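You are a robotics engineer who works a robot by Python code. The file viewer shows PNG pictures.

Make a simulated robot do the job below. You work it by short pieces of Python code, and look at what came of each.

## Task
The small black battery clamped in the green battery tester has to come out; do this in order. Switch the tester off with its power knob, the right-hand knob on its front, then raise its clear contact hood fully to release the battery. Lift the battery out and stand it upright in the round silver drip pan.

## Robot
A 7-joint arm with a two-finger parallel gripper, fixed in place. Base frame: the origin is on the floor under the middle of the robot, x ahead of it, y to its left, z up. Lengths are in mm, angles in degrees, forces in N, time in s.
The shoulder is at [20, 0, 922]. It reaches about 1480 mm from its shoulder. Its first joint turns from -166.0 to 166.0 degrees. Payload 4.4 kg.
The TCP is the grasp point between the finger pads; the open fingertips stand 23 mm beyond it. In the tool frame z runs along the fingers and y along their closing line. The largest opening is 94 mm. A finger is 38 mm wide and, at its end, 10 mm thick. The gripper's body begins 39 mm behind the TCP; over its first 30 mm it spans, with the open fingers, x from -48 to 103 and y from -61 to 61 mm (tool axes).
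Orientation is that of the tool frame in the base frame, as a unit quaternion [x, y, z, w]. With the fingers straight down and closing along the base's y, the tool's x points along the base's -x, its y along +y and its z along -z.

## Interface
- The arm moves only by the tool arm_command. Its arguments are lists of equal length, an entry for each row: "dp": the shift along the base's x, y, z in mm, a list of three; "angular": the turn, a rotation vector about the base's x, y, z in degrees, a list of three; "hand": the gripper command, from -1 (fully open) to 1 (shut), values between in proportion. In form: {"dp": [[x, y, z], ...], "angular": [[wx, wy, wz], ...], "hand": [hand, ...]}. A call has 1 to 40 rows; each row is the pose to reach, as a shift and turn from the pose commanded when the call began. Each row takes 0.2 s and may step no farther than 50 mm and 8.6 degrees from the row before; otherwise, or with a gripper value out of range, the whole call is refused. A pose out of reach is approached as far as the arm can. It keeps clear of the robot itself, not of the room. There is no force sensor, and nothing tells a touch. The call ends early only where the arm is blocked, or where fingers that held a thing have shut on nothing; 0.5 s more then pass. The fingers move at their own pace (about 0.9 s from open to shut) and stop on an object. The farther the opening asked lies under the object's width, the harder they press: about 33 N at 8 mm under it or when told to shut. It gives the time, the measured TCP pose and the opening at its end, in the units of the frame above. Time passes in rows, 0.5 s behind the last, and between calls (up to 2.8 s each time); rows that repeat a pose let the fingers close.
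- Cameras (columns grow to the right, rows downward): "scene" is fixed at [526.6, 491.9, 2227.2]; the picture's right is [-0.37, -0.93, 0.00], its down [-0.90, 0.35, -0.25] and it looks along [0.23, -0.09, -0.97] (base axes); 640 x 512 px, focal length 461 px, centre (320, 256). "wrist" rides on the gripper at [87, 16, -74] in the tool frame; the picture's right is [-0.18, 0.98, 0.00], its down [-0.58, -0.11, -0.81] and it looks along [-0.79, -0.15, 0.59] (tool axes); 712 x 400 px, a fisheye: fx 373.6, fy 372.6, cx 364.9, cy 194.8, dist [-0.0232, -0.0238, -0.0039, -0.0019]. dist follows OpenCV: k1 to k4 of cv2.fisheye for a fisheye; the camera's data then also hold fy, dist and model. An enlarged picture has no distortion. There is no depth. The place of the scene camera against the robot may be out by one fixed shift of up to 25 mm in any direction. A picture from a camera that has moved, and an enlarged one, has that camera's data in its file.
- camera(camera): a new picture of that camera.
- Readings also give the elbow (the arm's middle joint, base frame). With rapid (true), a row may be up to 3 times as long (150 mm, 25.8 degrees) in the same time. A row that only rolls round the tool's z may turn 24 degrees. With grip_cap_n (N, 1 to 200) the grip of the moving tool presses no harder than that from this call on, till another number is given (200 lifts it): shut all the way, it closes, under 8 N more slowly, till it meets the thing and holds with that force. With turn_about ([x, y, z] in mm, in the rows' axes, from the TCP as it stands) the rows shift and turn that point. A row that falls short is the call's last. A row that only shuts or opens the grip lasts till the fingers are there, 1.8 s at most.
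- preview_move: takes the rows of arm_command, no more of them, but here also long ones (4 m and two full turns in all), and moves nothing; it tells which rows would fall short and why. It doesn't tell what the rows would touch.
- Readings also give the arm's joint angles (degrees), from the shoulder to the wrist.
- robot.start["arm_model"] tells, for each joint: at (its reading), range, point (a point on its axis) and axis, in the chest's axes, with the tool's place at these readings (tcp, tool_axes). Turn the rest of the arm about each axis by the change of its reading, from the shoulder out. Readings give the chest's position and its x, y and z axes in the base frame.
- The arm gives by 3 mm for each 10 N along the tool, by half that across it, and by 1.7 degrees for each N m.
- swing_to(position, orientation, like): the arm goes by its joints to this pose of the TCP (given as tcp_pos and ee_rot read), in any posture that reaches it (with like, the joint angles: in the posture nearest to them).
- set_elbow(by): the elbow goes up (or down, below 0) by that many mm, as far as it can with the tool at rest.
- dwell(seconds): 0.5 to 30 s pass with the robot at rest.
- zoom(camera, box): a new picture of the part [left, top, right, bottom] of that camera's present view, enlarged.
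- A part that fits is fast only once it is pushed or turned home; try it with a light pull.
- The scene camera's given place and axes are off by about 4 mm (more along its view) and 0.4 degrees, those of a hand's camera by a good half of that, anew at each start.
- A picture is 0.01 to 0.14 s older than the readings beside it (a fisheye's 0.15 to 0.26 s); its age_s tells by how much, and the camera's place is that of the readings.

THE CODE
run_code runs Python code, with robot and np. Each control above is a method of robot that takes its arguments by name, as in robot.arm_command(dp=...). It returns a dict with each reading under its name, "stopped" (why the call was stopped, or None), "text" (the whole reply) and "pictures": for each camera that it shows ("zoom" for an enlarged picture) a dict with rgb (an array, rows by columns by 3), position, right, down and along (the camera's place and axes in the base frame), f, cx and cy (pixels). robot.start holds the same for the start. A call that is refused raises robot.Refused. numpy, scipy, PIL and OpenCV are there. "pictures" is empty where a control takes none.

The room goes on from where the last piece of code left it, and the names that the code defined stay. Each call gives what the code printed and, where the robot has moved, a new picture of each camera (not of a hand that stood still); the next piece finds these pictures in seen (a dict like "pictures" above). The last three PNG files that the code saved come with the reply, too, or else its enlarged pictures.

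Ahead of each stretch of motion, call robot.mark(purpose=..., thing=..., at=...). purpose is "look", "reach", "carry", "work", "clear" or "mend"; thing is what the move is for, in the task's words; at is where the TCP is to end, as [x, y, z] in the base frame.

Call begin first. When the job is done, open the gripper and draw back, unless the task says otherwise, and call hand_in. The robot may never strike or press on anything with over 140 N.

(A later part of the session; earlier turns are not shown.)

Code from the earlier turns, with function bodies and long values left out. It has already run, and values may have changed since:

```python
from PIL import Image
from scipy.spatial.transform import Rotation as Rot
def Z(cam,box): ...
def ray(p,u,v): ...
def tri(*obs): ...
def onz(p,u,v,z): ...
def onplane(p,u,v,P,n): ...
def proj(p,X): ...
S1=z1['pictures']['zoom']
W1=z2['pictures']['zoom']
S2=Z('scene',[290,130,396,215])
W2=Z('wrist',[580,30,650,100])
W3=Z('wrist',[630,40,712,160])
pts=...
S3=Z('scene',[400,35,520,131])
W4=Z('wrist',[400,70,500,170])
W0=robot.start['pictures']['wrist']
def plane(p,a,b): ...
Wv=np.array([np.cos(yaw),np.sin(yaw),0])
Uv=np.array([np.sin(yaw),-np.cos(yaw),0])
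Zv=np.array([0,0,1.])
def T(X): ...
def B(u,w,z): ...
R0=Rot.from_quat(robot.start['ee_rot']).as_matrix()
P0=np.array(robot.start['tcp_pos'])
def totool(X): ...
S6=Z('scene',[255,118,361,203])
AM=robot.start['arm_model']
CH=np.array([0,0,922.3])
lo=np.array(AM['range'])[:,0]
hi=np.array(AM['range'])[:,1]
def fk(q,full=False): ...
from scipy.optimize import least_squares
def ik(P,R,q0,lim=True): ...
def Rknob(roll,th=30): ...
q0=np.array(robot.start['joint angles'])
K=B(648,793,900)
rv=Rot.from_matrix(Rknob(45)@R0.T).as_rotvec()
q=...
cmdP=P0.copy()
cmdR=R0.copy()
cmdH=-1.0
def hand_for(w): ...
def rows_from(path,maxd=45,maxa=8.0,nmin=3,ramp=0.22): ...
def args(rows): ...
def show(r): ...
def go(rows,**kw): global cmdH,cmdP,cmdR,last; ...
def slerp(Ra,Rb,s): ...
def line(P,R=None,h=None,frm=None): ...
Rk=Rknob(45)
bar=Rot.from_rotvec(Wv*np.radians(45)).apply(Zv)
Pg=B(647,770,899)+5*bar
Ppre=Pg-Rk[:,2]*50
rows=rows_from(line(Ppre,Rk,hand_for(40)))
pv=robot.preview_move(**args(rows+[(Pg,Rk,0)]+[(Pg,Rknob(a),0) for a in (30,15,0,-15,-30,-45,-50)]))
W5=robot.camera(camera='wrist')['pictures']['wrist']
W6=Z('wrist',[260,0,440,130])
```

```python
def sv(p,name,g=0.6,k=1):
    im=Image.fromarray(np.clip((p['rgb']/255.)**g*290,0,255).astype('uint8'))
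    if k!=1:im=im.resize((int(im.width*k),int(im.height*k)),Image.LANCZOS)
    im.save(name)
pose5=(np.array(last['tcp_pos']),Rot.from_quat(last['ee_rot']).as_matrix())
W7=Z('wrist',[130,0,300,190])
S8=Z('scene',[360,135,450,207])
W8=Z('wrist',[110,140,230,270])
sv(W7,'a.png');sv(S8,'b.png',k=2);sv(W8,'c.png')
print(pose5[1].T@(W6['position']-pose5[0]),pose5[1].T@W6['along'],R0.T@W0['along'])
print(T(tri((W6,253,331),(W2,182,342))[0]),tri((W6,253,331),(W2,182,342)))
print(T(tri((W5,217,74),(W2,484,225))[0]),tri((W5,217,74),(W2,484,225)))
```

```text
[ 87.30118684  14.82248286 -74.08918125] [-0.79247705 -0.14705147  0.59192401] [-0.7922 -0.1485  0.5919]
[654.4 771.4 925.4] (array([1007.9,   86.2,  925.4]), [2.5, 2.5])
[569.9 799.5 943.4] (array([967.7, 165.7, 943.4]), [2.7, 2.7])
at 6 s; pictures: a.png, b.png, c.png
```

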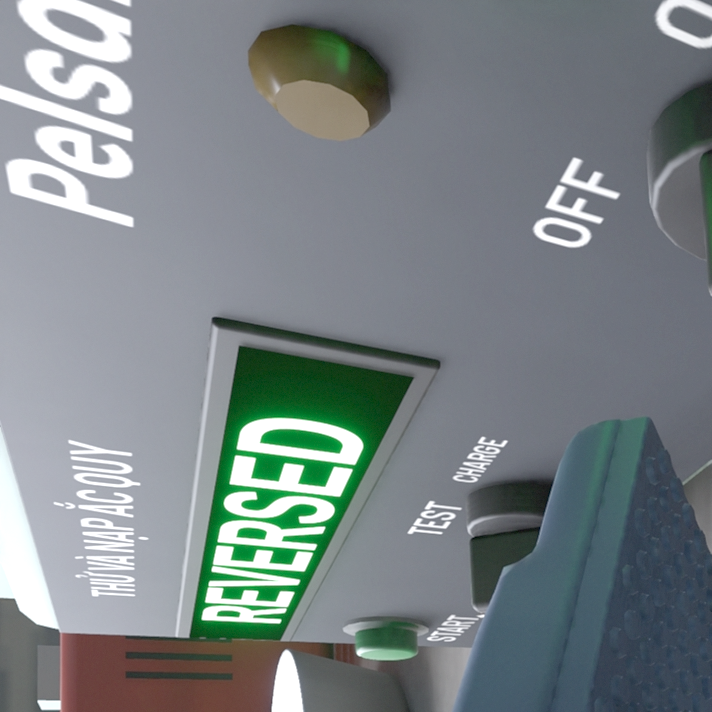

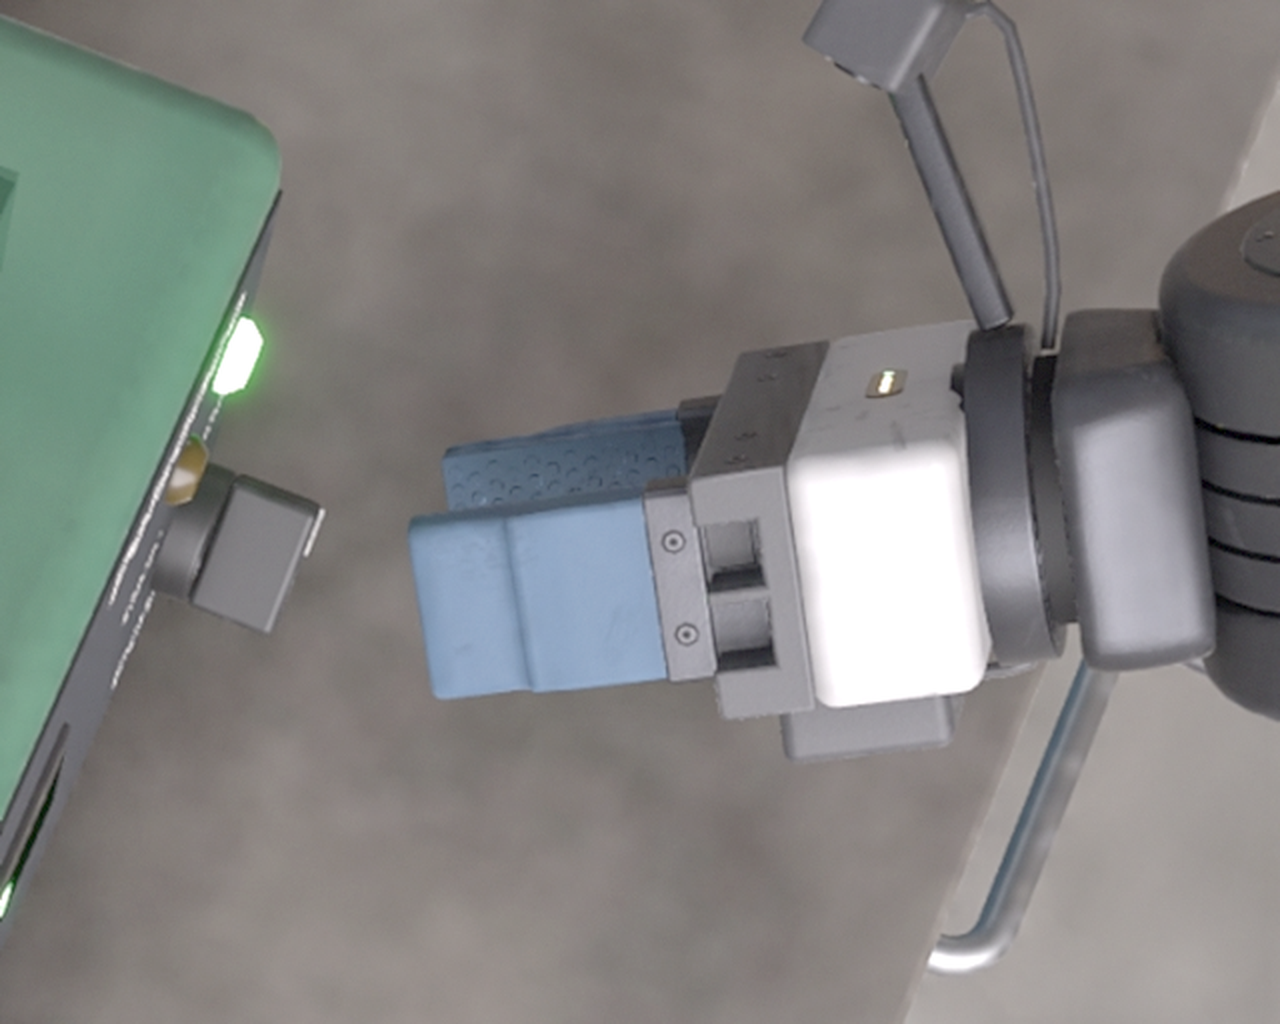

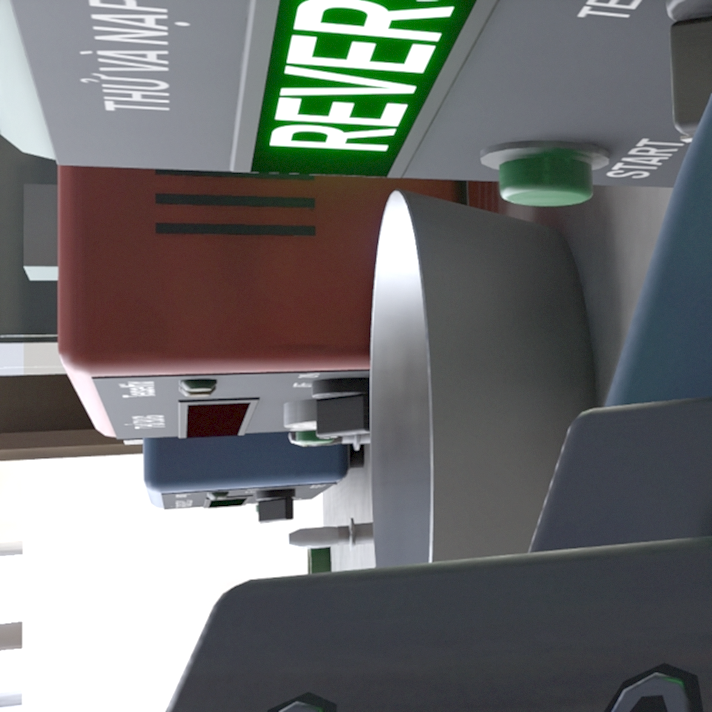

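```python
camT=np.array([87,16,-74.])
# stations: commanded pose + read pose + picture
stations=[dict(P=P0.copy(),R=R0.copy(),Pr=P0.copy(),pic=W0),dict(P=cmdP.copy(),R=cmdR.copy(),Pr=pose5[0],pic=W5)]
def CR(p):return np.c_[p['right'],p['down'],p['along']]
Rc_tool=Rot.from_matrix([s['R'].T@CR(s['pic']) for s in stations]).mean().as_matrix()
obs={k:list(v) for k,v in pts.items() if k in('led','amber','start','red','redend','hoodR','hoodL','hoodfrontL','knobmark')}
obs['knobmark']+=[(W6,253,331),(S8,157.5,266)]
obs['amber']=[(S8,98,237),(W2,324,394),(W7,322,109)]
obs['start']=[(S1,375,449),(W1,485,404),(W8,546,193)]
obs['dispBR']=[(W7,412,378),(W2,501,222)]
obs['dispTR']=[(W7,239,346),(W2,543,253)]
obs['Pfoot']=[(W6,405,315),(W2,246,266)]
obs['Rfoot']=[(W6,640,119),(W2,128,355)]
obs['Pels']=[(W7,133,221),(W2,486,336)]
obs['brush']=[(S3,214,399),(W4,559,214)]
toolobs=[(0,W0,213.5,102,(19,-47,23)),(0,W0,253,168,(-19,-47,23)),(0,W0,501,58,(19,47,23)),
 (1,W6,124,465,(19,-20.5,23)),(1,W6,610,384,(19,20.5,23)),(1,W5,315,161,(-19,-20.5,23)),
 (1,S8,222,230,(19,20.5,23)),(1,S8,205,262,(18.5,-26,23)),(1,S8,217,348.5,(-19,-28,23))]
def stidx(p):
    if p['position'][2]>2000:return -1
    return int(np.argmin([np.linalg.norm(s['pic']['position']-p['position']) for s in stations]))
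def unpack(x):
    n=len(stations);return x[:6],x[6:12],x[12],x[13:13+6*n].reshape(n,6),x[13+6*n:].reshape(-1,3)
def rv(v):return Rot.from_rotvec(np.radians(v)).as_matrix()
def stpose(i,x):
    d=unpack(x)[3][i];return stations[i]['P']+d[:3],rv(d[3:])@stations[i]['R']
def fix(p,x=None):
    x=XB if x is None else x
    sc,wm,b,st,X=unpack(x);i=stidx(p);q=dict(p)
    if i<0:pos=p['position']+sc[:3];C=rv(sc[3:])@CR(p)
    else:
        P,R=stpose(i,x);pos=P+R@(camT+wm[:3]);C=R@rv(wm[3:])@Rc_tool
    q.update(position=pos,right=C[:,0],down=C[:,1],along=C[:,2]);return q
def sig(p):return max(1.5,p['f']*0.0012)
def bundle(verbose=True):
    global XB,PT
    names=list(obs);n=len(stations)
    x0=np.r_[np.zeros(12),1.5,np.zeros(6*n),np.ravel([tri(*obs[k])[0] for k in names])]
    def f(x):
        sc,wm,b,st,X=unpack(x)
        r=[sc[:3]/14,sc[3:]/0.3,wm[:3]/1.8,wm[3:]/0.2,[(b-1.5)/1]]
        for i,s in enumerate(stations):
            P,R=stpose(i,x)
            r+=[st[i,:3]/s.get('sP',1.2),st[i,3:]/s.get('sR',0.25),(P-s['Pr'])/1.3,(P+R@camT-s['pic']['position'])/1.3,np.degrees(Rot.from_matrix(R@Rc_tool@CR(s['pic']).T).as_rotvec())/0.15]
        for k,Xk in zip(names,X):
            for p,u,v in obs[k]:r.append((proj(fix(p,x),Xk)-[u,v])/(sig(p)+p['f']*0.4/np.linalg.norm(Xk-p['position'])))
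        for i,p,u,v,t in toolobs:
            P,R=stpose(i,x);t=np.array(t,float);t[1]+=np.sign(t[1])*b;Xk=P+R@t
            r.append((proj(fix(p,x),Xk)-[u,v])/(sig(p)+p['f']*0.5/np.linalg.norm(Xk-p['position'])))
        return np.concatenate(r)
    s=least_squares(f,x0,loss='soft_l1');XB=s.x;sc,wm,b,st,X=unpack(XB);PT=dict(zip(names,X))
    print('cost',round(s.cost,1),'scene',sc.round(2),'wrist',wm.round(2),'b',round(b,2));print(st.round(2))
    if verbose:
        for k in names:print(k,T(PT[k]),tri(*[(fix(p),u,v) for p,u,v in obs[k]])[1])
bundle()
wf=T(PT['knobmark'])[1]+0.4
c=[T(onplane(fix(W6),*uv,B(0,wf+0.6,0),Wv)) for uv in [(197,296),(284,290),(345,420),(276,433)]];print(c,np.mean(c,0))
for w in (wf+17,wf+19,wf+21):
    c=np.array([T(onplane(fix(W6),*uv,B(0,w,0),Wv)) for uv in [(126,190),(140,155),(187,118),(135,222),(165,252),(190,263),(332,262),(370,238),(397,195)]])
    s=least_squares(lambda a:np.hypot(c[:,0]-a[0],c[:,2]-a[1])-a[2],[645,915,16]);print(w,s.x.round(1),s.cost.round(2),T(onplane(fix(W6),188,132,B(0,w,0),Wv)),T(onplane(fix(W6),272,118,B(0,w,0),Wv)))
print(T(onplane(fix(W7),577,203,PT['Pfoot'],Wv)),T(onplane(fix(W2),191,417,PT['Pfoot'],Wv)),T(onplane(fix(W2),311,335,PT['Pfoot'],Wv)))
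```

```text
cost 7.3 scene [-5.95 -4.97 -1.87 -0.1  -0.04 -0.07] wrist [-1.33  1.42 -0.69 -0.08 -0.03 -0.08] b 1.5
[[-0.29  0.68  0.19 -0.05  0.02  0.01]
 [-0.48 -1.35  0.87 -0.06  0.01 -0.05]]
led [662.4 800.7 968.9] [0.1, 0.1]
amber [633.7 798.3 969.3] [0.2, 0.1, 0.2]
start [355.3 791.8 912.9] [0.7, 0.7, 1.3]
red [ 543.8  914.3 1124.4] [0.5, 0.5]
redend [ 544.7  995.3 1126.7] [0.0, 0.0]
hoodR [ 596.6 1003.9 1126.4] [0.3, 0.3]
hoodL [ 406.7 1004.6 1126.3] [1.3, 1.3]
hoodfrontL [ 407.4  839.9 1022.9] [0.0, 0.0]
knobmark [654.3 773.1 923.6] [0.2, 0.6, 0.3, 0.6]
dispBR [566.  799.2 945.9] [0.8, 0.8]
dispTR [566.2 798.9 973.3] [0.3, 0.3]
Pfoot [623.1 802.4 879.2] [0.1, 0.1]
Rfoot [670.  801.8 879.6] [0.1, 0.1]
Pels [591.4 802.7 987.9] [0.2, 0.2]
brush [949.6 681.8 890.2] [0.2, 0.2]
[array([655.9, 774.1, 930.6]), array([660.6, 774.1, 923.6]), array([639.9, 774.1, 903.2]), array([633.5, 774.1, 909. ])] [647.475 774.1   916.6  ]
790.5 [651.5 919.3  14.3] 0.05 [657.  790.5 930.8] [662.7 790.5 924.6]
792.5 [649.  917.7  14.6] 0.04 [654.7 792.5 929.5] [660.4 792.5 923.1]
794.5 [646.5 916.2  14.9] 0.03 [652.3 794.5 928.1] [658.2 794.5 921.7]
[625.  802.4 934.5] [667.8 802.4 933.2] [624.1 802.4 934.9]
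at 6 s; pictures: none, as the robot has not moved
```

```python
KA=B(646.8,762.5,916.0)
Pg=KA+5*bar
robot.mark(purpose='reach',thing='power knob',at=Pg.tolist())
Pa=cmdP.copy();d=Pg-Pa;dl=Rk[:,1]*(d@Rk[:,1])
rows=rows_from(lambda s:(Pa+(d-dl)*s+dl*(1-(1-s)**2),Rk,hand_for(40-14*s)),maxd=22)
print(len(rows));go(rows)
def station():
    p=robot.camera(camera='wrist')['pictures']['wrist']
    stations.append(dict(P=cmdP.copy(),R=cmdR.copy(),Pr=np.array(last['tcp_pos']),pic=p));return p
W9=station()
W10=Z('wrist',[280,20,450,180]);sv(W10,'a.png')
S9=Z('scene',[350,140,430,204]);sv(S9,'b.png')
```

```text
4
stopped None t 6.8 tcp [998.6, 82.2, 919.9] uwz [650.7 762.  919.9] cmd [650.3 762.5 919.5] rot err [-0.03  0.13 -0.19] grip 26.1 q [4.4, 30.5, 17.4, 89.0, 88.2, 62.6, 96.2] elbow [470.5, -37.3, 1404.1]
at 7 s; pictures: scene, wrist, a.png, b.png
```

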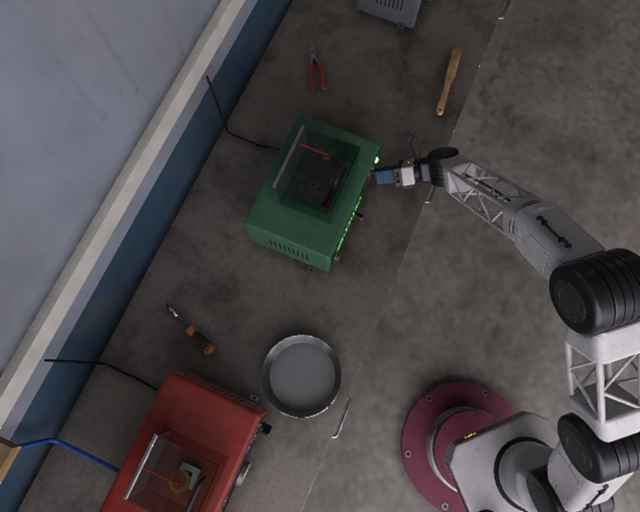

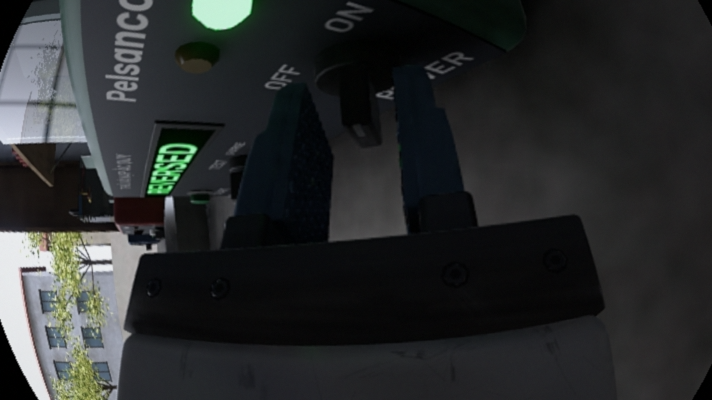

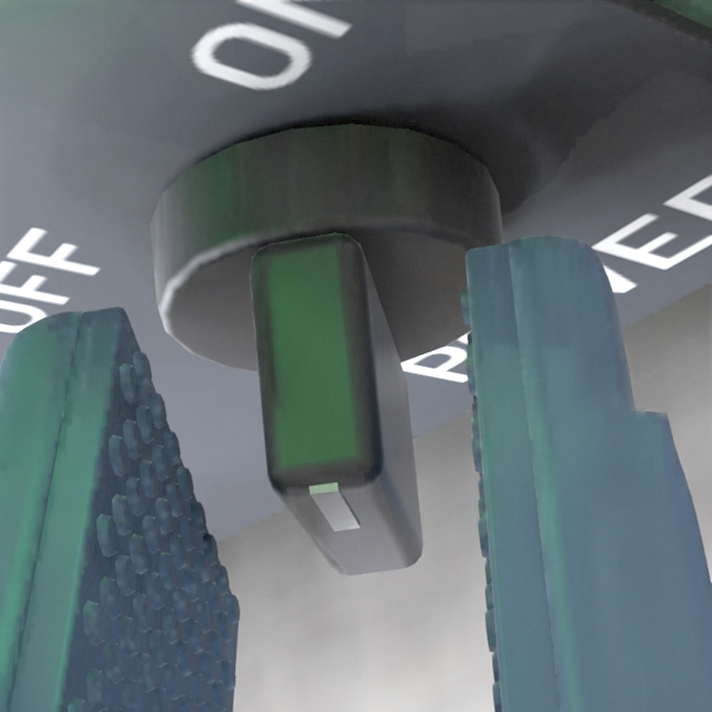

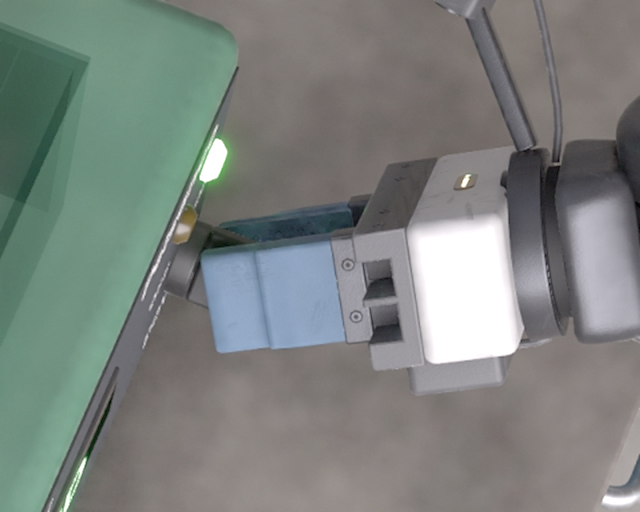

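```python
obs['knobmark'].append((W10,337,512));obs['Pfoot'].append((W10,466,379));obs['Rfoot'].append((W9,472,60));obs['Pels'].append((W9,135,101))
obs['Ftop']=[(W6,34,137),(W7,579,160),(W10,41,230)]
obs['Ffoot']=[(W6,82,184),(W7,618,196),(W10,98,272)]
toolobs+=[(2,W10,124,308,(19,-13,23)),(2,W10,467,250,(19,13,23)),(2,S9,201,252,(18.5,-18.5,23)),(2,S9,217,352,(-19,-20.5,23))]
bundle()
P,R=stpose(2,XB)
wf=T(PT['knobmark'])[1]+1
c=[onplane(fix(W10),*uv,B(0,wf,0),Wv) for uv in [(272,488),(383,474),(424,564),(340,578)]]
print([T(x) for x in c],T(np.mean(c,0)),[(R.T@(x-P)).round(1) for x in c])
```

```text
cost 10.2 scene [-6.06 -5.3  -2.67 -0.11 -0.03 -0.07] wrist [-1.64  1.35 -0.27 -0.06 -0.01 -0.08] b 1.28
[[-0.33  0.62  0.13 -0.07  0.03  0.01]
 [-0.54 -1.86  0.04 -0.08  0.02 -0.05]
 [-0.33  0.11  0.79 -0.04 -0.   -0.13]]
led [662.7 800.1 968.1] [0.1, 0.1]
amber [633.9 797.9 968.2] [0.1, 0.1, 0.2]
start [355.6 791.5 911.8] [0.9, 0.7, 1.5]
red [ 544.1  913.8 1123.5] [0.4, 0.4]
redend [ 545.   994.8 1125.7] [0.0, 0.0]
hoodR [ 596.9 1003.4 1125.4] [0.3, 0.3]
hoodL [ 407.  1004.1 1125.2] [1.2, 1.2]
hoodfrontL [ 407.7  839.4 1021.9] [0.0, 0.0]
knobmark [654.8 772.4 922.7] [0.2, 0.6, 0.3, 0.6, 0.4]
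dispBR [566.3 798.8 944.9] [0.7, 0.7]
dispTR [566.4 798.5 972.2] [0.2, 0.2]
Pfoot [623.3 802.  878.4] [0.0, 0.0, 0.0]
Rfoot [670.3 801.2 879. ] [0.2, 0.1, 0.3]
Pels [591.7 802.2 986.8] [0.3, 0.2, 0.3]
brush [949.8 681.2 889.6] [0.2, 0.2]
Ftop [633.9 802.4 936.1] [0.0, 0.1, 0.1]
Ffoot [629.6 801.9 928.8] [0.2, 0.1, 0.2]
[array([655.2, 773.4, 928.7]), array([660.9, 773.4, 922.4]), array([640.4, 773.4, 902.1]), array([633.7, 773.4, 907.2])] [647.6 773.4 915.1] [array([13.9, -2.2,  4.8]), array([13.5,  6.2,  5. ]), array([-11.5,   6.1,  19.4]), array([-12.5,  -2.2,  20. ])]
at 7 s; pictures: none, as the robot has not moved
```

```python
KA=B(647.7,762.5,914.8)
def kp(a):return KA+5*Rot.from_rotvec(Wv*np.radians(a)).apply(Zv)
robot.mark(purpose='work',thing='power knob',at=kp(-45).tolist())
go([(kp(45),Rk,hand_for(14)),(kp(45),Rk,1.0)],grip_cap_n=25)
if 4<last['grip_width']<12:
    go(rows_from(lambda s:(kp(45-90*s),Rknob(45-90*s),1.0),maxa=7))
sv(robot.camera(camera='wrist')['pictures']['wrist'],'a.png',k=2)
sv(Z('scene',[320,130,460,242]),'b.png')
```

```text
stopped None t 8.5 tcp [999.5, 82.1, 920.4] uwz [651.4 762.5 920.4] cmd [651.2 762.5 918.3] rot err [-0.04  0.22 -0.14] grip 8.9 q [4.4, 30.5, 17.4, 88.9, 88.2, 62.6, 96.2] elbow [472.6, -34.9, 1404.3]
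stopped None t 12.2 tcp [993.7, 87.9, 919.3] uwz [643.2 762.6 919.3] cmd [644.2 762.5 918.3] rot err [ 0.13  0.04 -0.3 ] grip 8.9 q [-1.6, 12.0, 41.4, 85.0, 140.7, 32.4, -22.1] elbow [388.7, 11.9, 1419.7]
at 12 s; pictures: scene, wrist, a.png, b.png
```

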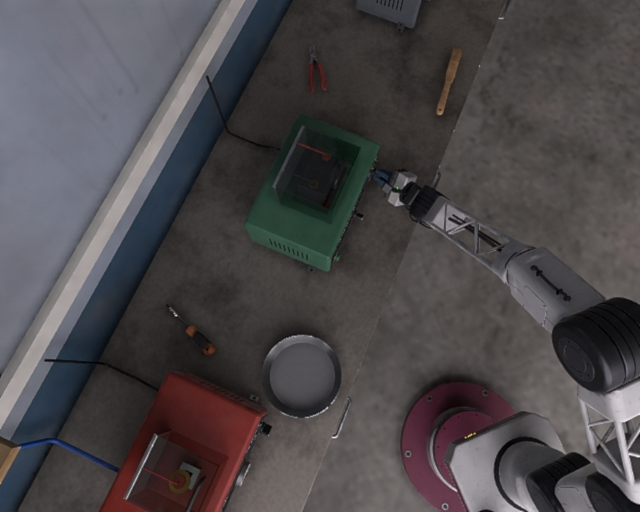

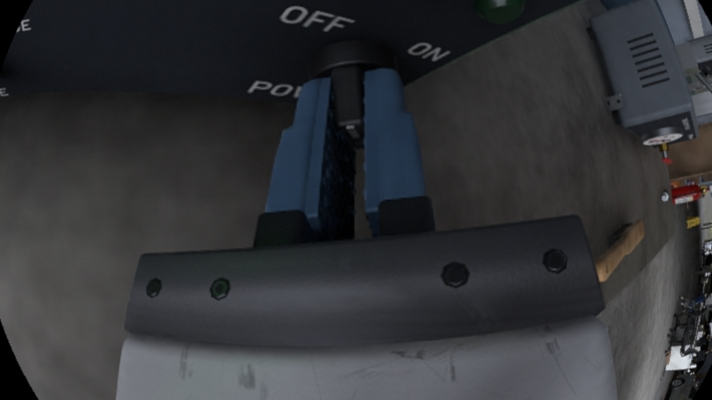

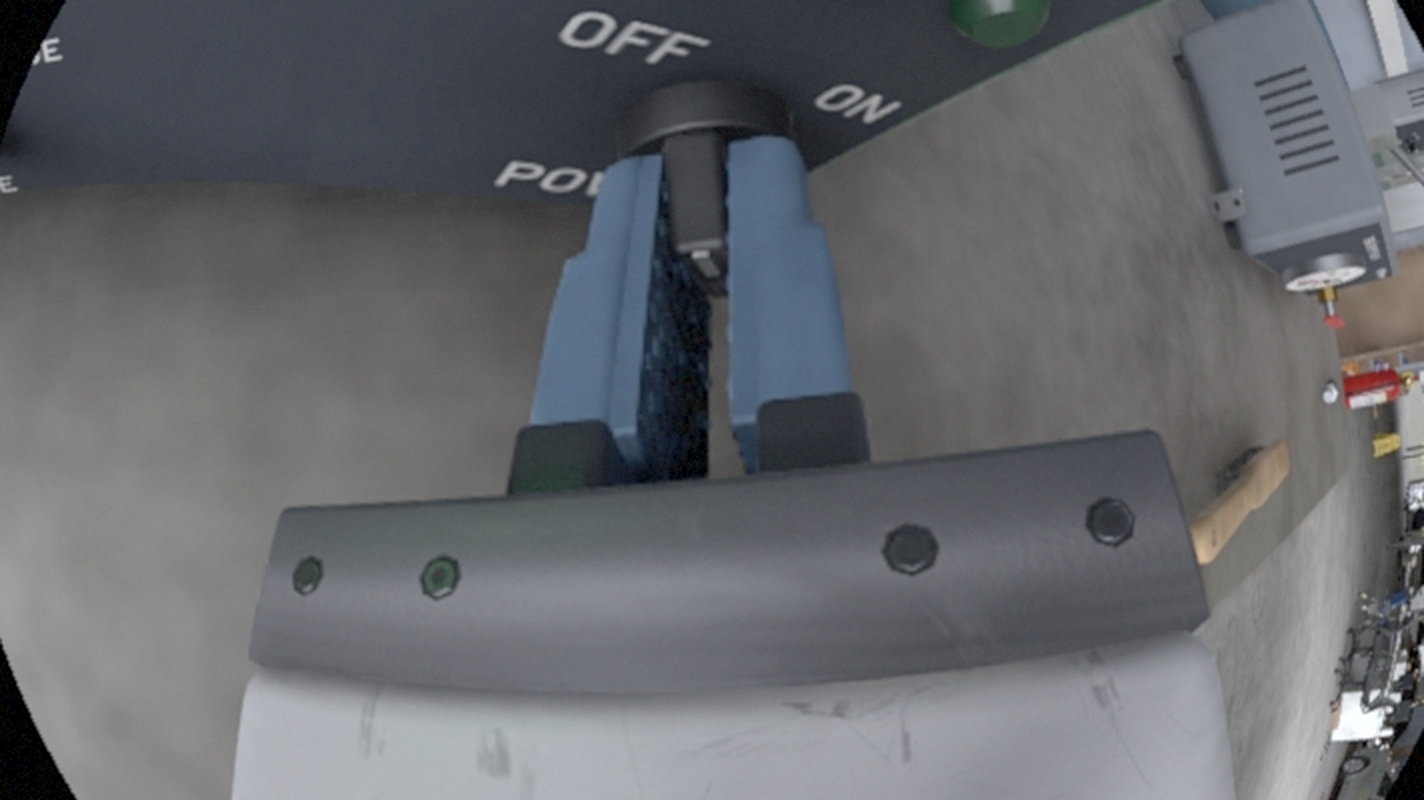

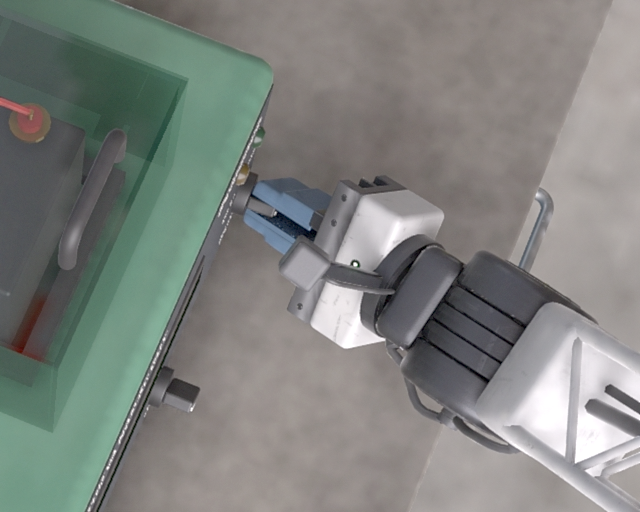

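```python
def tf(*o):
    X,e=tri(*[(fix(p),u,v) for p,u,v in o]);return T(X),e
def uline(*o):
    """w,z of a line along u seen at any point in each picture"""
    A=[];b=[]
    for p,u,v in o:
        c,d=ray(fix(p),u,v);n=np.array([-d[2],d@Wv]);n/=np.linalg.norm(n);A.append(n);b.append(n@[c@Wv,c[2]])
    s=np.linalg.lstsq(np.array(A),np.array(b),rcond=None)[0];return s.round(1),(np.array(A)@s-b).round(1)
print('bar',uline((S6,1020/2,650/2),(W3,500,415)))
print('legs',tf((S6,1095/2,555/2),(W3,352,424)),tf((S6,960/2,835/2),(W3,537,332)))
for uv in [(1000,642),(1040,660),(1097,484),(962,812)]:print(T(onz(fix(S6),uv[0]/2,uv[1]/2,1154)))
print('wall top',[T(onz(fix(S6),u/2,v/2,1125)) for u,v in [(573,90),(606,101),(213,828),(248,840),(618,104),(256,842)]])
print('batt',tf((S6,1008/2,488/2),(W3,268,428)),tf((S6,715/2,395/2),(W3,312,494)))
print('batt top',[T(onz(fix(S6),u/2,v/2,1100)) for u,v in [(1008,488),(715,395),(520,802),(810,922)]])
def Rp(p):
    t=np.radians(p);z=Wv*np.cos(t)-Zv*np.sin(t);x=-Uv;return np.c_[x,np.cross(z,x),z]
HB=np.array([860,1154.]);HG=np.array([997,1124.]);uH=501.5
def hoodpose(a,p,off=8):
    t=np.radians(a);d=HB-HG;b=HG+np.array([d[0]*np.cos(t)+d[1]*np.sin(t),-d[0]*np.sin(t)+d[1]*np.cos(t)])
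    R=Rp(p);return B(uH,*b)-off*R[:,2],R
q=np.array(last['joint angles'])
Ph,Rh=hoodpose(0,25,55)
for s in np.linspace(0,1,6):
    q,e=ik(cmdP+(Ph-cmdP)*s,slerp(cmdR,Rh,s),q);print(s.round(1),q.round(0),round(e,1))
for a in range(0,125,10):
    q,e=ik(*hoodpose(a,25+0.68*a),q);print(a,q.round(0),round(e,1))
```

```text
bar (array([ 859.8, 1161.6]), array([-0., -0.]))
legs (array([ 538.8,  857.9, 1126. ]), [1.2, 1.2]) (array([ 467.8,  859.4, 1126.1]), [1.1, 1.1])
[ 500.8  865.4 1154. ]
[ 500.4  856.1 1154. ]
[ 542.2  860.6 1154. ]
[ 462.4  857.9 1154. ]
wall top [array([ 598.1, 1007. , 1125. ]), array([ 598.5,  999.2, 1125. ]), array([ 407.8, 1006.6, 1125. ]), array([ 408.3,  998.6, 1125. ]), array([ 598.8,  996.4, 1125. ]), array([ 408.5,  996.9, 1125. ])]
batt (array([ 561.9,  885.7, 1084.5]), [4.9, 4.9]) (array([ 557. ,  955.3, 1098.8]), [1.9, 1.9])
batt top [array([ 559.4,  885.8, 1100. ]), array([ 554.5,  954.2, 1100. ]), array([ 448.5,  954.5, 1100. ]), array([ 447.8,  885.5, 1100. ])]
0.0 [ -2.  12.  41.  85. 141.  33. -22.] 0.0
0.2 [ -3.   9.  39.  87. 132.  32. -24.] 0.0
0.4 [ -4.   7.  37.  88. 123.  32. -24.] 0.0
0.6 [ -5.   6.  34.  89. 113.  32. -23.] 0.0
0.8 [ -6.   5.  30.  90. 102.  32. -21.] 0.0
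1.0 [ -8.   4.  26.  90.  90.  33. -18.] 0.0
0 [-10.   8.  26.  87.  92.  32. -19.] 0.0
10 [-10.  10.  20.  87.  74.  31.  -2.] 0.0
20 [-11.  13.  15.  86.  55.  32.  16.] 0.0
30 [-12.  16.  11.  83.  40.  37.  31.] 0.0
40 [-13.  19.   9.  79.  28.  43.  42.] 0.0
50 [-15.  23.   7.  74.  20.  51.  50.] 0.0
60 [-16.  27.   4.  69.  14.  59.  56.] 0.0
70 [-17.  31.   2.  63.   9.  68.  60.] 0.0
80 [-18.  37.   0.  56.   5.  77.  62.] 0.0
90 [-19.  43.  -2.  48.   2.  87.  64.] 0.0
100 [-20.  50.  -4.  39.  -1.  97.  65.] 0.0
110 [-21.  59.  -7.  27.  -4. 110.  65.] 0.0
120 [-22.  64.  -8.  22.  -7. 115.  64.] 19.0
at 12 s; pictures: none, as the robot has not moved
```

```python
HB=np.array([859.5,1161.]);HG=np.array([997,1124.]);uH=503
Ph,Rh=hoodpose(0,25,55)
def bez(C,s):
    C=[np.array(c,float) for c in C]
    while len(C)>1:C=[a+(b-a)*s for a,b in zip(C,C[1:])]
    return C[0]
def ss(s,a=0,b=1):
    t=np.clip((s-a)/(b-a),0,1);return t*t*(3-2*t)
h=hand_for(32)
Pa=cmdP.copy();Ra=cmdR.copy()
C=[Pa,Pa-Ra[:,2]*110,Ph-Rh[:,2]*120,Ph]
path=lambda s:(bez(C,s),slerp(Ra,Rh,ss(s,0.12,0.95)),h)
rows=rows_from(path)
for p,_,_ in rows:print(T(p))
print(robot.preview_move(**args(rows+[(*hoodpose(a,25+0.64*a),1) for a in range(0,120,10)]))['text'])
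robot.mark(purpose='clear',thing='power knob',at=Pa.tolist())
go([(Pa,Ra,h)])
if last['grip_width']>25:
    robot.mark(purpose='reach',thing='clear contact hood',at=hoodpose(0,25)[0].tolist())
    go(rows)
    W11=station()
    sv(W11,'a.png',k=2)
    S10=Z('scene',[290,130,420,234]);sv(S10,'b.png',k=2)
```

```text
[642.3 758.2 920.3]
[636.5 746.6 927.9]
[625.9 731.5 944.8]
[610.7 717.5 973.3]
[ 592.8  708.9 1010.5]
[ 575.4  706.6 1048.3]
[ 560.2  709.2 1082.2]
[ 546.2  715.5 1113.3]
[ 533.   725.8 1142.1]
[ 520.1  742.1 1168.5]
[ 509.2  766.4 1187. ]
[ 504.1  790.5 1190. ]
[ 503.1  805.  1186.2]
[ 503.   809.7 1184.2]
every row is in reach
stopped None t 13.5 tcp [994.8, 87.6, 917.0] uwz [644.2 763.1 917. ] cmd [644.2 762.5 918.3] rot err [ 0.13  0.04 -0.3 ] grip 31.8 q [-1.6, 12.1, 41.5, 84.9, 140.8, 32.5, -22.3] elbow [390.9, 9.3, 1413.6]
stopped None t 16.7 tcp [928.5, 222.5, 1185.6] uwz [ 502.1  812.1 1185.6] cmd [ 503.   809.7 1184.2] rot err [ 0.13  0.13 -0.12] grip 31.8 q [-7.7, 3.7, 26.9, 89.0, 88.9, 33.4, -16.4] elbow [253.2, 33.2, 1528.1]
at 17 s; pictures: scene, wrist, a.png, b.png
```

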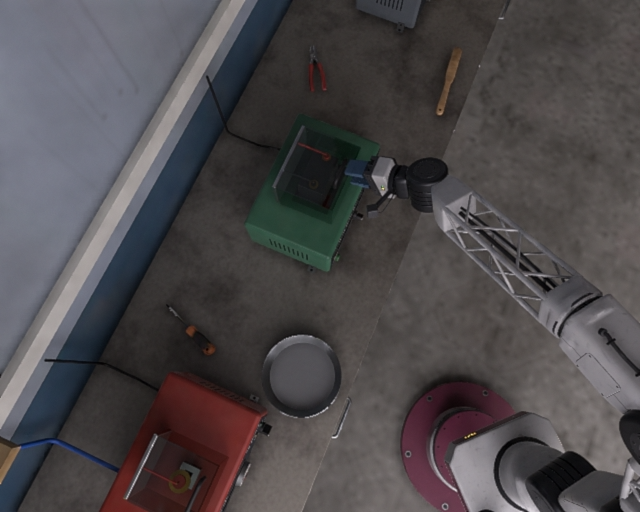

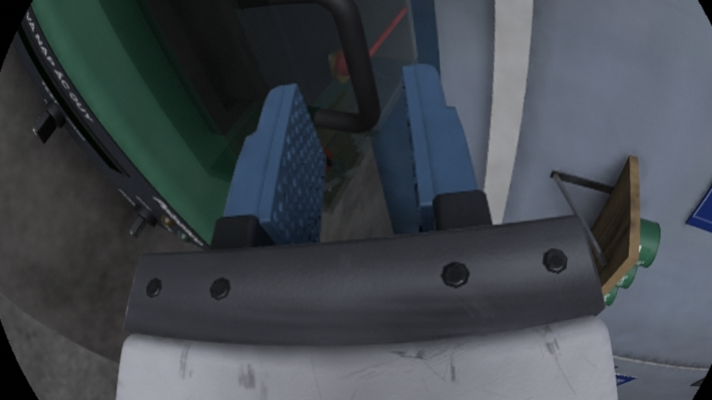

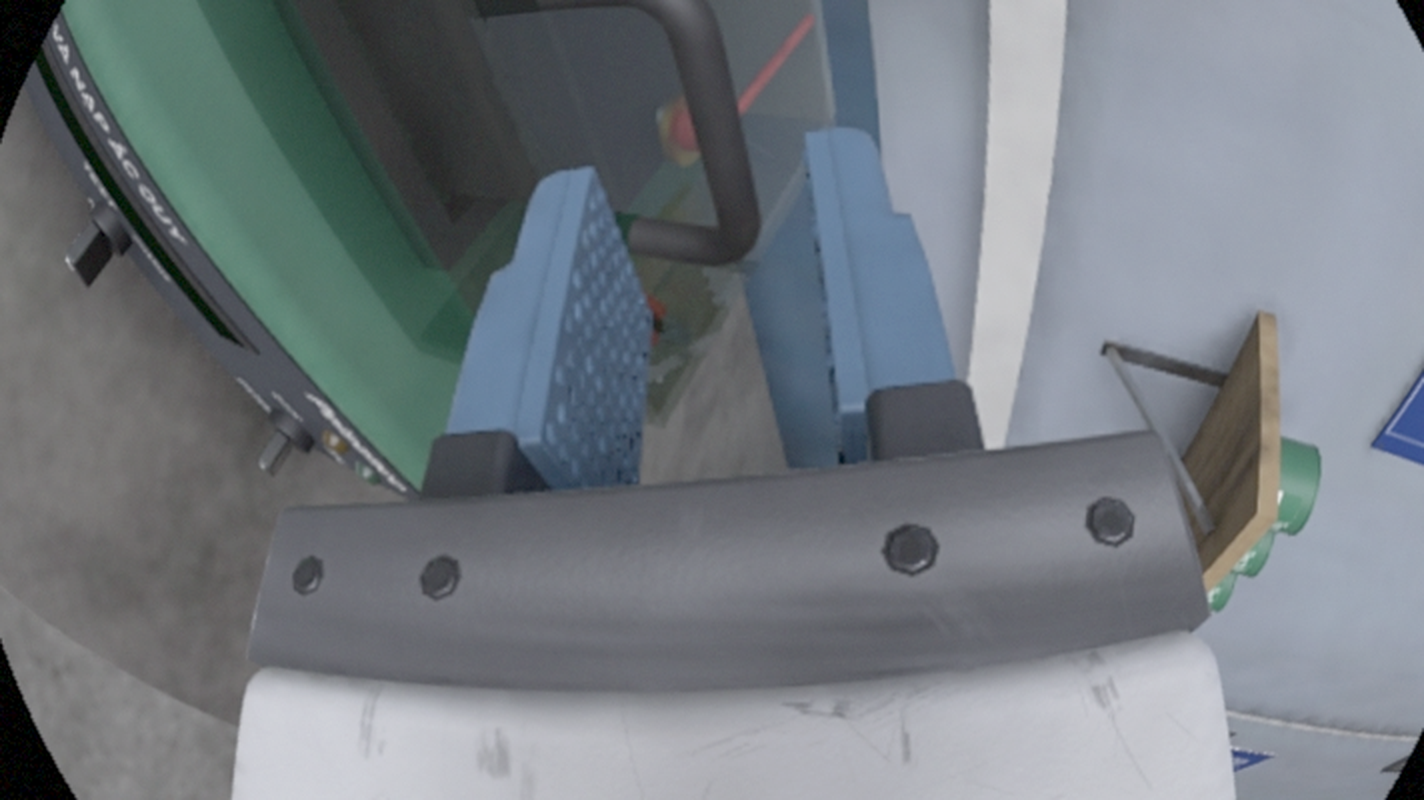

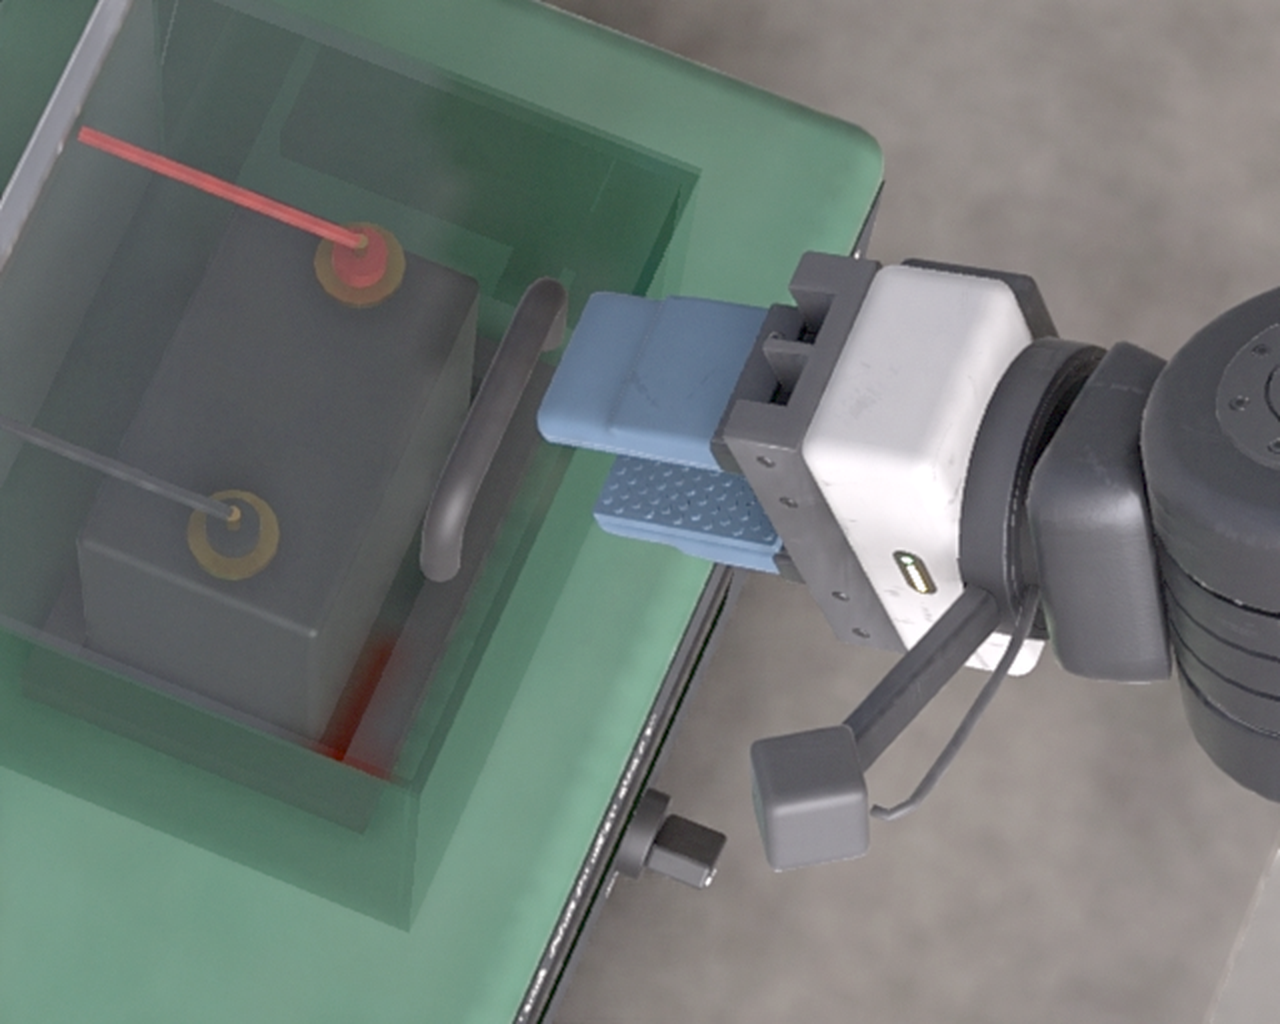

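```python
obs['redend'].append((W11,811/2,19/2));obs['dispTR'].append((W11,241/2,345/2))
obs['hoodfrontR']=[(W11,413/2,344/2),(S2,405,219),(W3,118,389)]
toolobs+=[(3,W11,593/2,168/2,(19,-16,23)),(3,W11,806/2,134/2,(19,16,23)),(3,S10,593/2,514/2,(19,-16,23))]
bundle()
print('bar',uline((S6,1020/2,650/2),(W3,500,415),(W11,716/2,120/2)))
print('legs',tf((S6,1095/2,555/2),(W3,352,424),(W11,630/2,235/2)),tf((S6,960/2,835/2),(W3,537,332)))
print([T(onplane(fix(W11),u/2,v/2,B(0,859.5,0),Wv)) for u,v in [(670,224),(670,261),(580,8),(694,120),(738,120)]])
print('front top',tf((S10,700/2,172/2),(W3,187,487)),T(onz(fix(S10),700/2,172/2,1126)),T(onz(fix(S10),420/2,790/2,1126)))
```

```text
cost 16.3 scene [-7.05 -6.09 -2.91 -0.09 -0.04  0.02] wrist [-1.91  1.12  0.22 -0.06 -0.04 -0.23] b 1.17
[[-0.38  0.57  0.17 -0.06  0.03  0.  ]
 [-0.61 -1.66 -0.08 -0.08  0.03 -0.05]
 [-0.38  0.28  0.76 -0.04 -0.01 -0.13]
 [ 0.45  1.34  0.79  0.05  0.09 -0.18]]
led [661.7 800.1 968.1] [0.3, 0.3]
amber [633.  798.2 967.7] [0.2, 0.2, 0.2]
start [354.5 791.5 910.7] [1.0, 0.8, 1.6]
red [ 542.8  913.4 1123.5] [0.7, 0.7]
redend [ 543.8  994.1 1126.6] [0.2, 0.9, 0.8]
hoodR [ 595.5 1003.1 1125.6] [0.0, 0.0]
hoodL [ 405.7 1003.5 1125.5] [1.6, 1.6]
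hoodfrontL [ 406.7  838.8 1021.8] [0.2, 0.2]
knobmark [653.9 772.8 922.1] [0.2, 0.4, 0.2, 0.5, 0.3]
dispBR [565.2 799.2 944.1] [0.8, 0.8]
dispTR [564.9 799.1 971.4] [1.0, 1.5, 1.5]
Pfoot [622.3 802.6 877.5] [0.1, 0.1, 0.1]
Rfoot [669.3 802.  878.1] [0.2, 0.1, 0.2]
Pels [590.6 802.5 986.3] [0.3, 0.2, 0.3]
brush [948.9 681.8 889.8] [0.2, 0.2]
Ftop [632.8 803.  935.5] [0.0, 0.1, 0.1]
Ffoot [628.6 802.5 928.1] [0.2, 0.1, 0.2]
hoodfrontR [ 595.5  840.7 1019.8] [0.7, 0.3, 1.1]
bar (array([ 859.5, 1161.7]), array([ 0. ,  0.3, -0.3]))
legs (array([ 537.5,  858.3, 1127.1]), [1.1, 2.3, 2.0]) (array([ 466.9,  859.1, 1126.1]), [1.3, 1.3])
[array([ 530.7,  859.5, 1142.4]), array([ 544.3,  859.5, 1138.6]), array([ 471.5,  859.5, 1137.6]), array([ 498.6,  859.5, 1156.9]), array([ 497.5,  859.5, 1167.1])]
front top (array([ 605.8,  841.8, 1118.7]), [3.0, 3.0]) [ 599.   839.6 1126. ] [ 409.  840. 1126.]
at 17 s; pictures: none, as the robot has not moved
```

```python
HB=np.array([858.7,1161.]);HG=np.array([997,1124.]);uH=502.7
sv(Z('wrist',[120,180,220,260]),'c.png',g=0.8)
Pg,Rg=hoodpose(0,25)
robot.mark(purpose='reach',thing='clear contact hood',at=Pg.tolist())
go(rows_from(line(Pg,Rg,hand_for(24)),maxd=25)+[(Pg,Rg,1.0)],grip_cap_n=14)
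def pitch(a):return 25+0.64*a
ang=0
def hood_to(a,**k):
    global ang
    a0=ang;r=go(rows_from(lambda s:(*hoodpose(a0+(a-a0)*s,pitch(a0+(a-a0)*s)),1.0),**k));ang=a;return r
Sa=Z('scene',[255,118,361,203]);Wa=robot.camera(camera='wrist')['pictures']['wrist']
if 6<last['grip_width']<15:
    robot.mark(purpose='work',thing='clear contact hood',at=hoodpose(100,pitch(100))[0].tolist())
    hood_to(3,nmin=2)
Sb=Z('scene',[255,118,361,203]);Wb=robot.camera(camera='wrist')['pictures']['wrist']
sv(dict(rgb=np.hstack([Sa['rgb'],Sb['rgb']])),'a.png');sv(dict(rgb=np.vstack([Wa['rgb'],Wb['rgb']])),'b.png',k=1.5)
```

```text
stopped None t 19.2 tcp [955.9, 252.0, 1163.7] uwz [ 500.7  852.4 1163.7] cmd [ 502.7  851.4 1164.4] rot err [ 0.59  0.25 -0.4 ] grip 10.2 q [-9.5, 6.7, 27.6, 86.0, 91.1, 31.9, -17.3] elbow [286.4, 43.6, 1508.1]
stopped None t 19.9 tcp [957.3, 252.6, 1170.6] uwz [ 501.3  853.8 1170.6] cmd [ 502.7  853.7 1171.8] rot err [ 0.36  0.74 -0.65] grip 10.1 q [-9.8, 7.7, 25.2, 86.5, 85.3, 31.0, -11.5] elbow [286.3, 45.0, 1520.0]
at 20 s; pictures: scene, wrist, c.png, a.png, b.png
```

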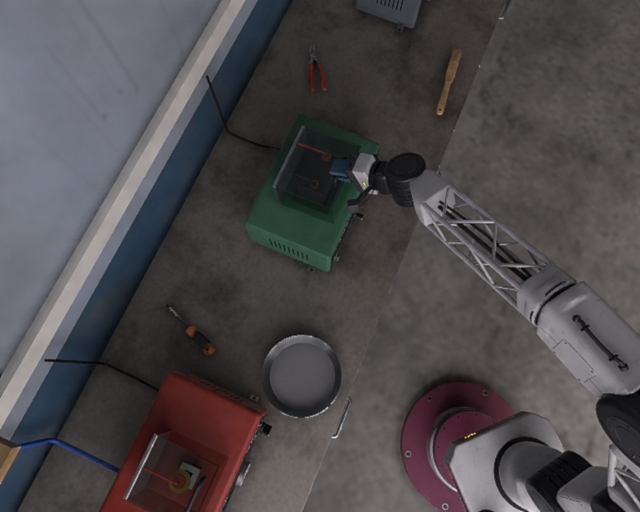

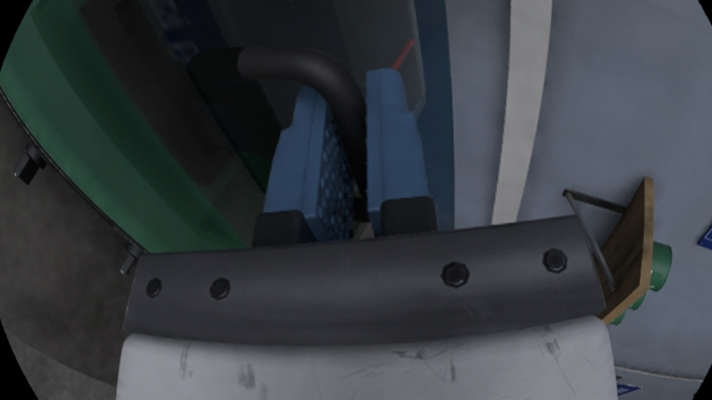

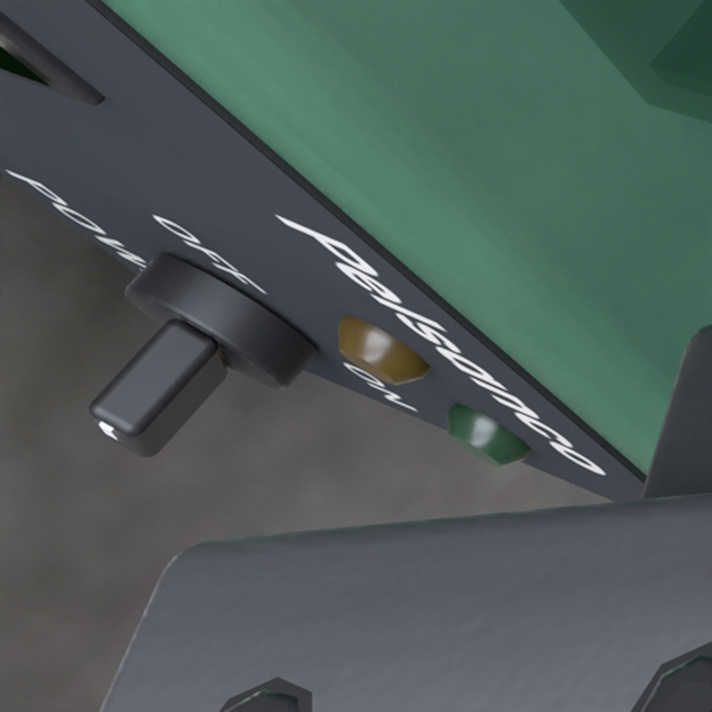

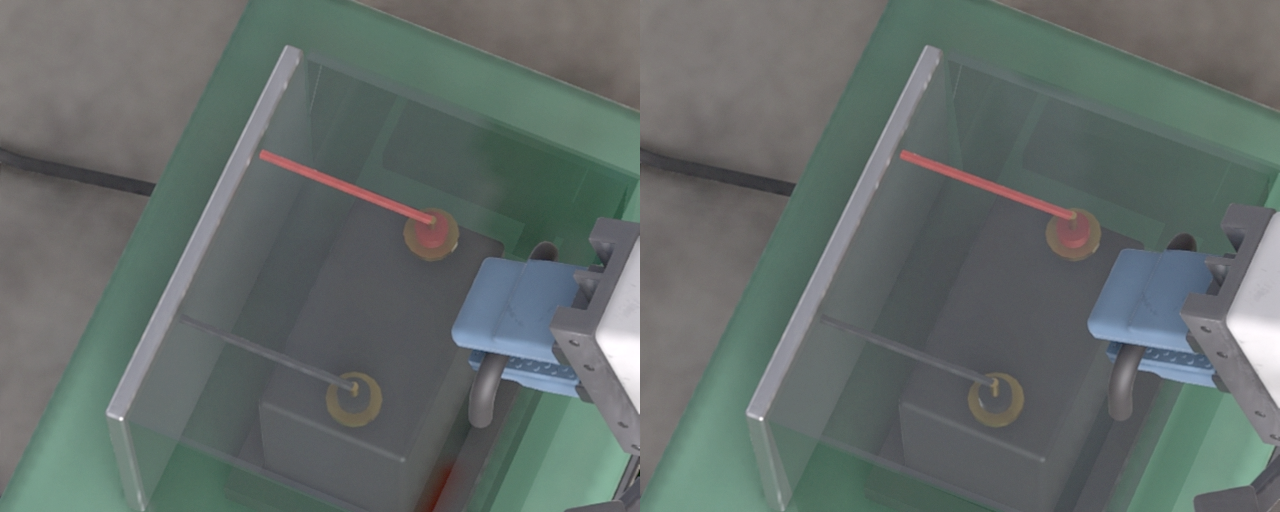

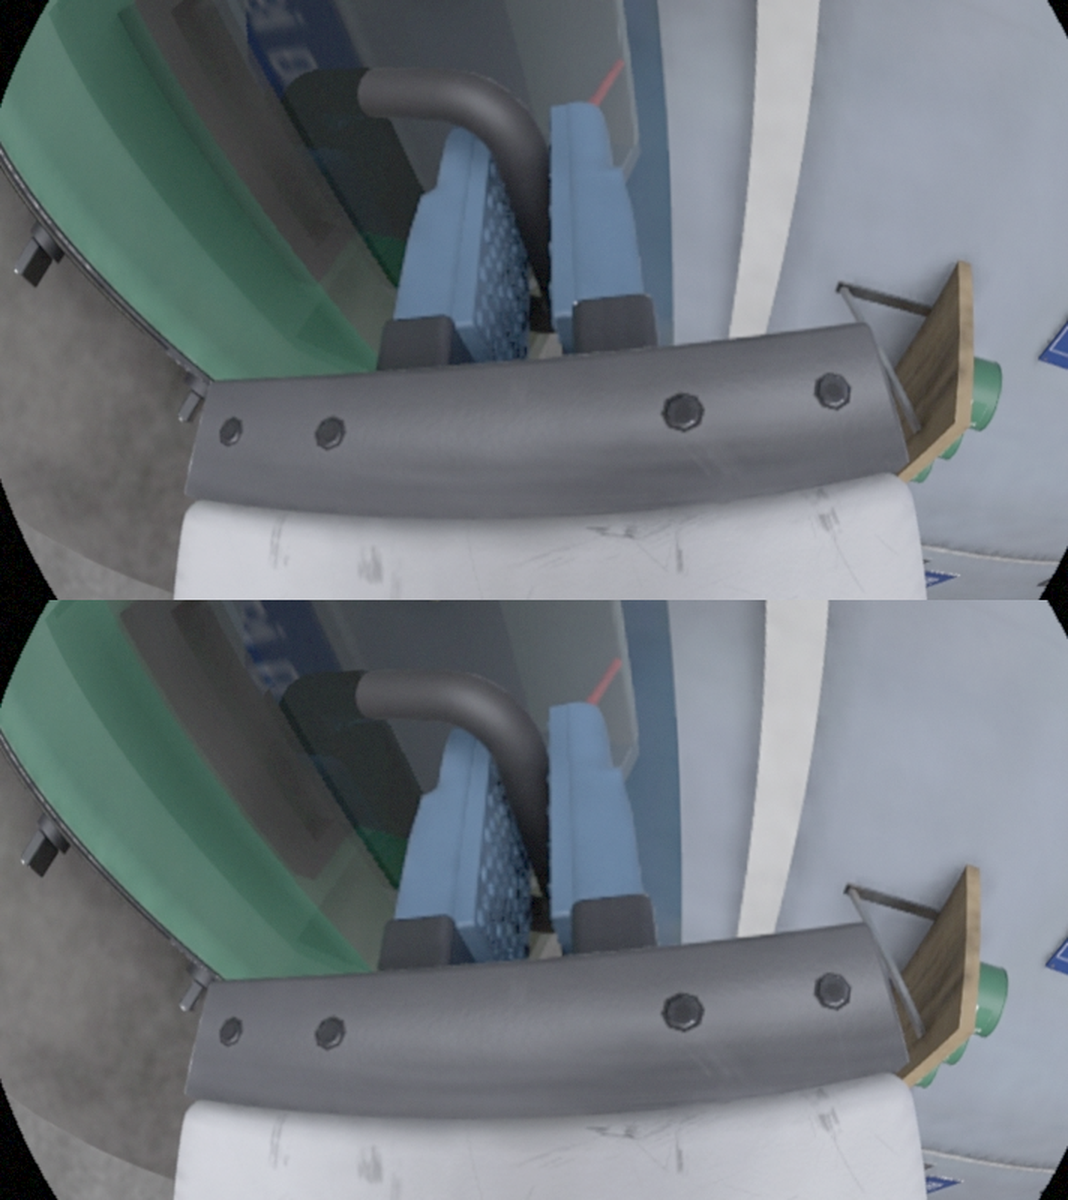

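```python
hood_to(65,maxd=18)
def look():
    global Sb,Wb
    Sb=Z('scene',[230,90,390,218]);Wb=robot.camera(camera='wrist')['pictures']['wrist']
    sv(Sb,'a.png',k=1.5);sv(Wb,'b.png',k=2)
look();W65=Wb;S65=Sb
```

```text
stopped None t 22.9 tcp [1037.9, 334.5, 1274.2] uwz [ 500.8  968.7 1274.2] cmd [ 502.7  968.9 1272.3] rot err [-0.15  0.1  -1.27] grip 10.2 q [-16.4, 29.1, 2.7, 66.6, 12.0, 61.2, 58.6] elbow [391.5, 108.5, 1477.7]
at 23 s; pictures: scene, wrist, a.png, b.png
```

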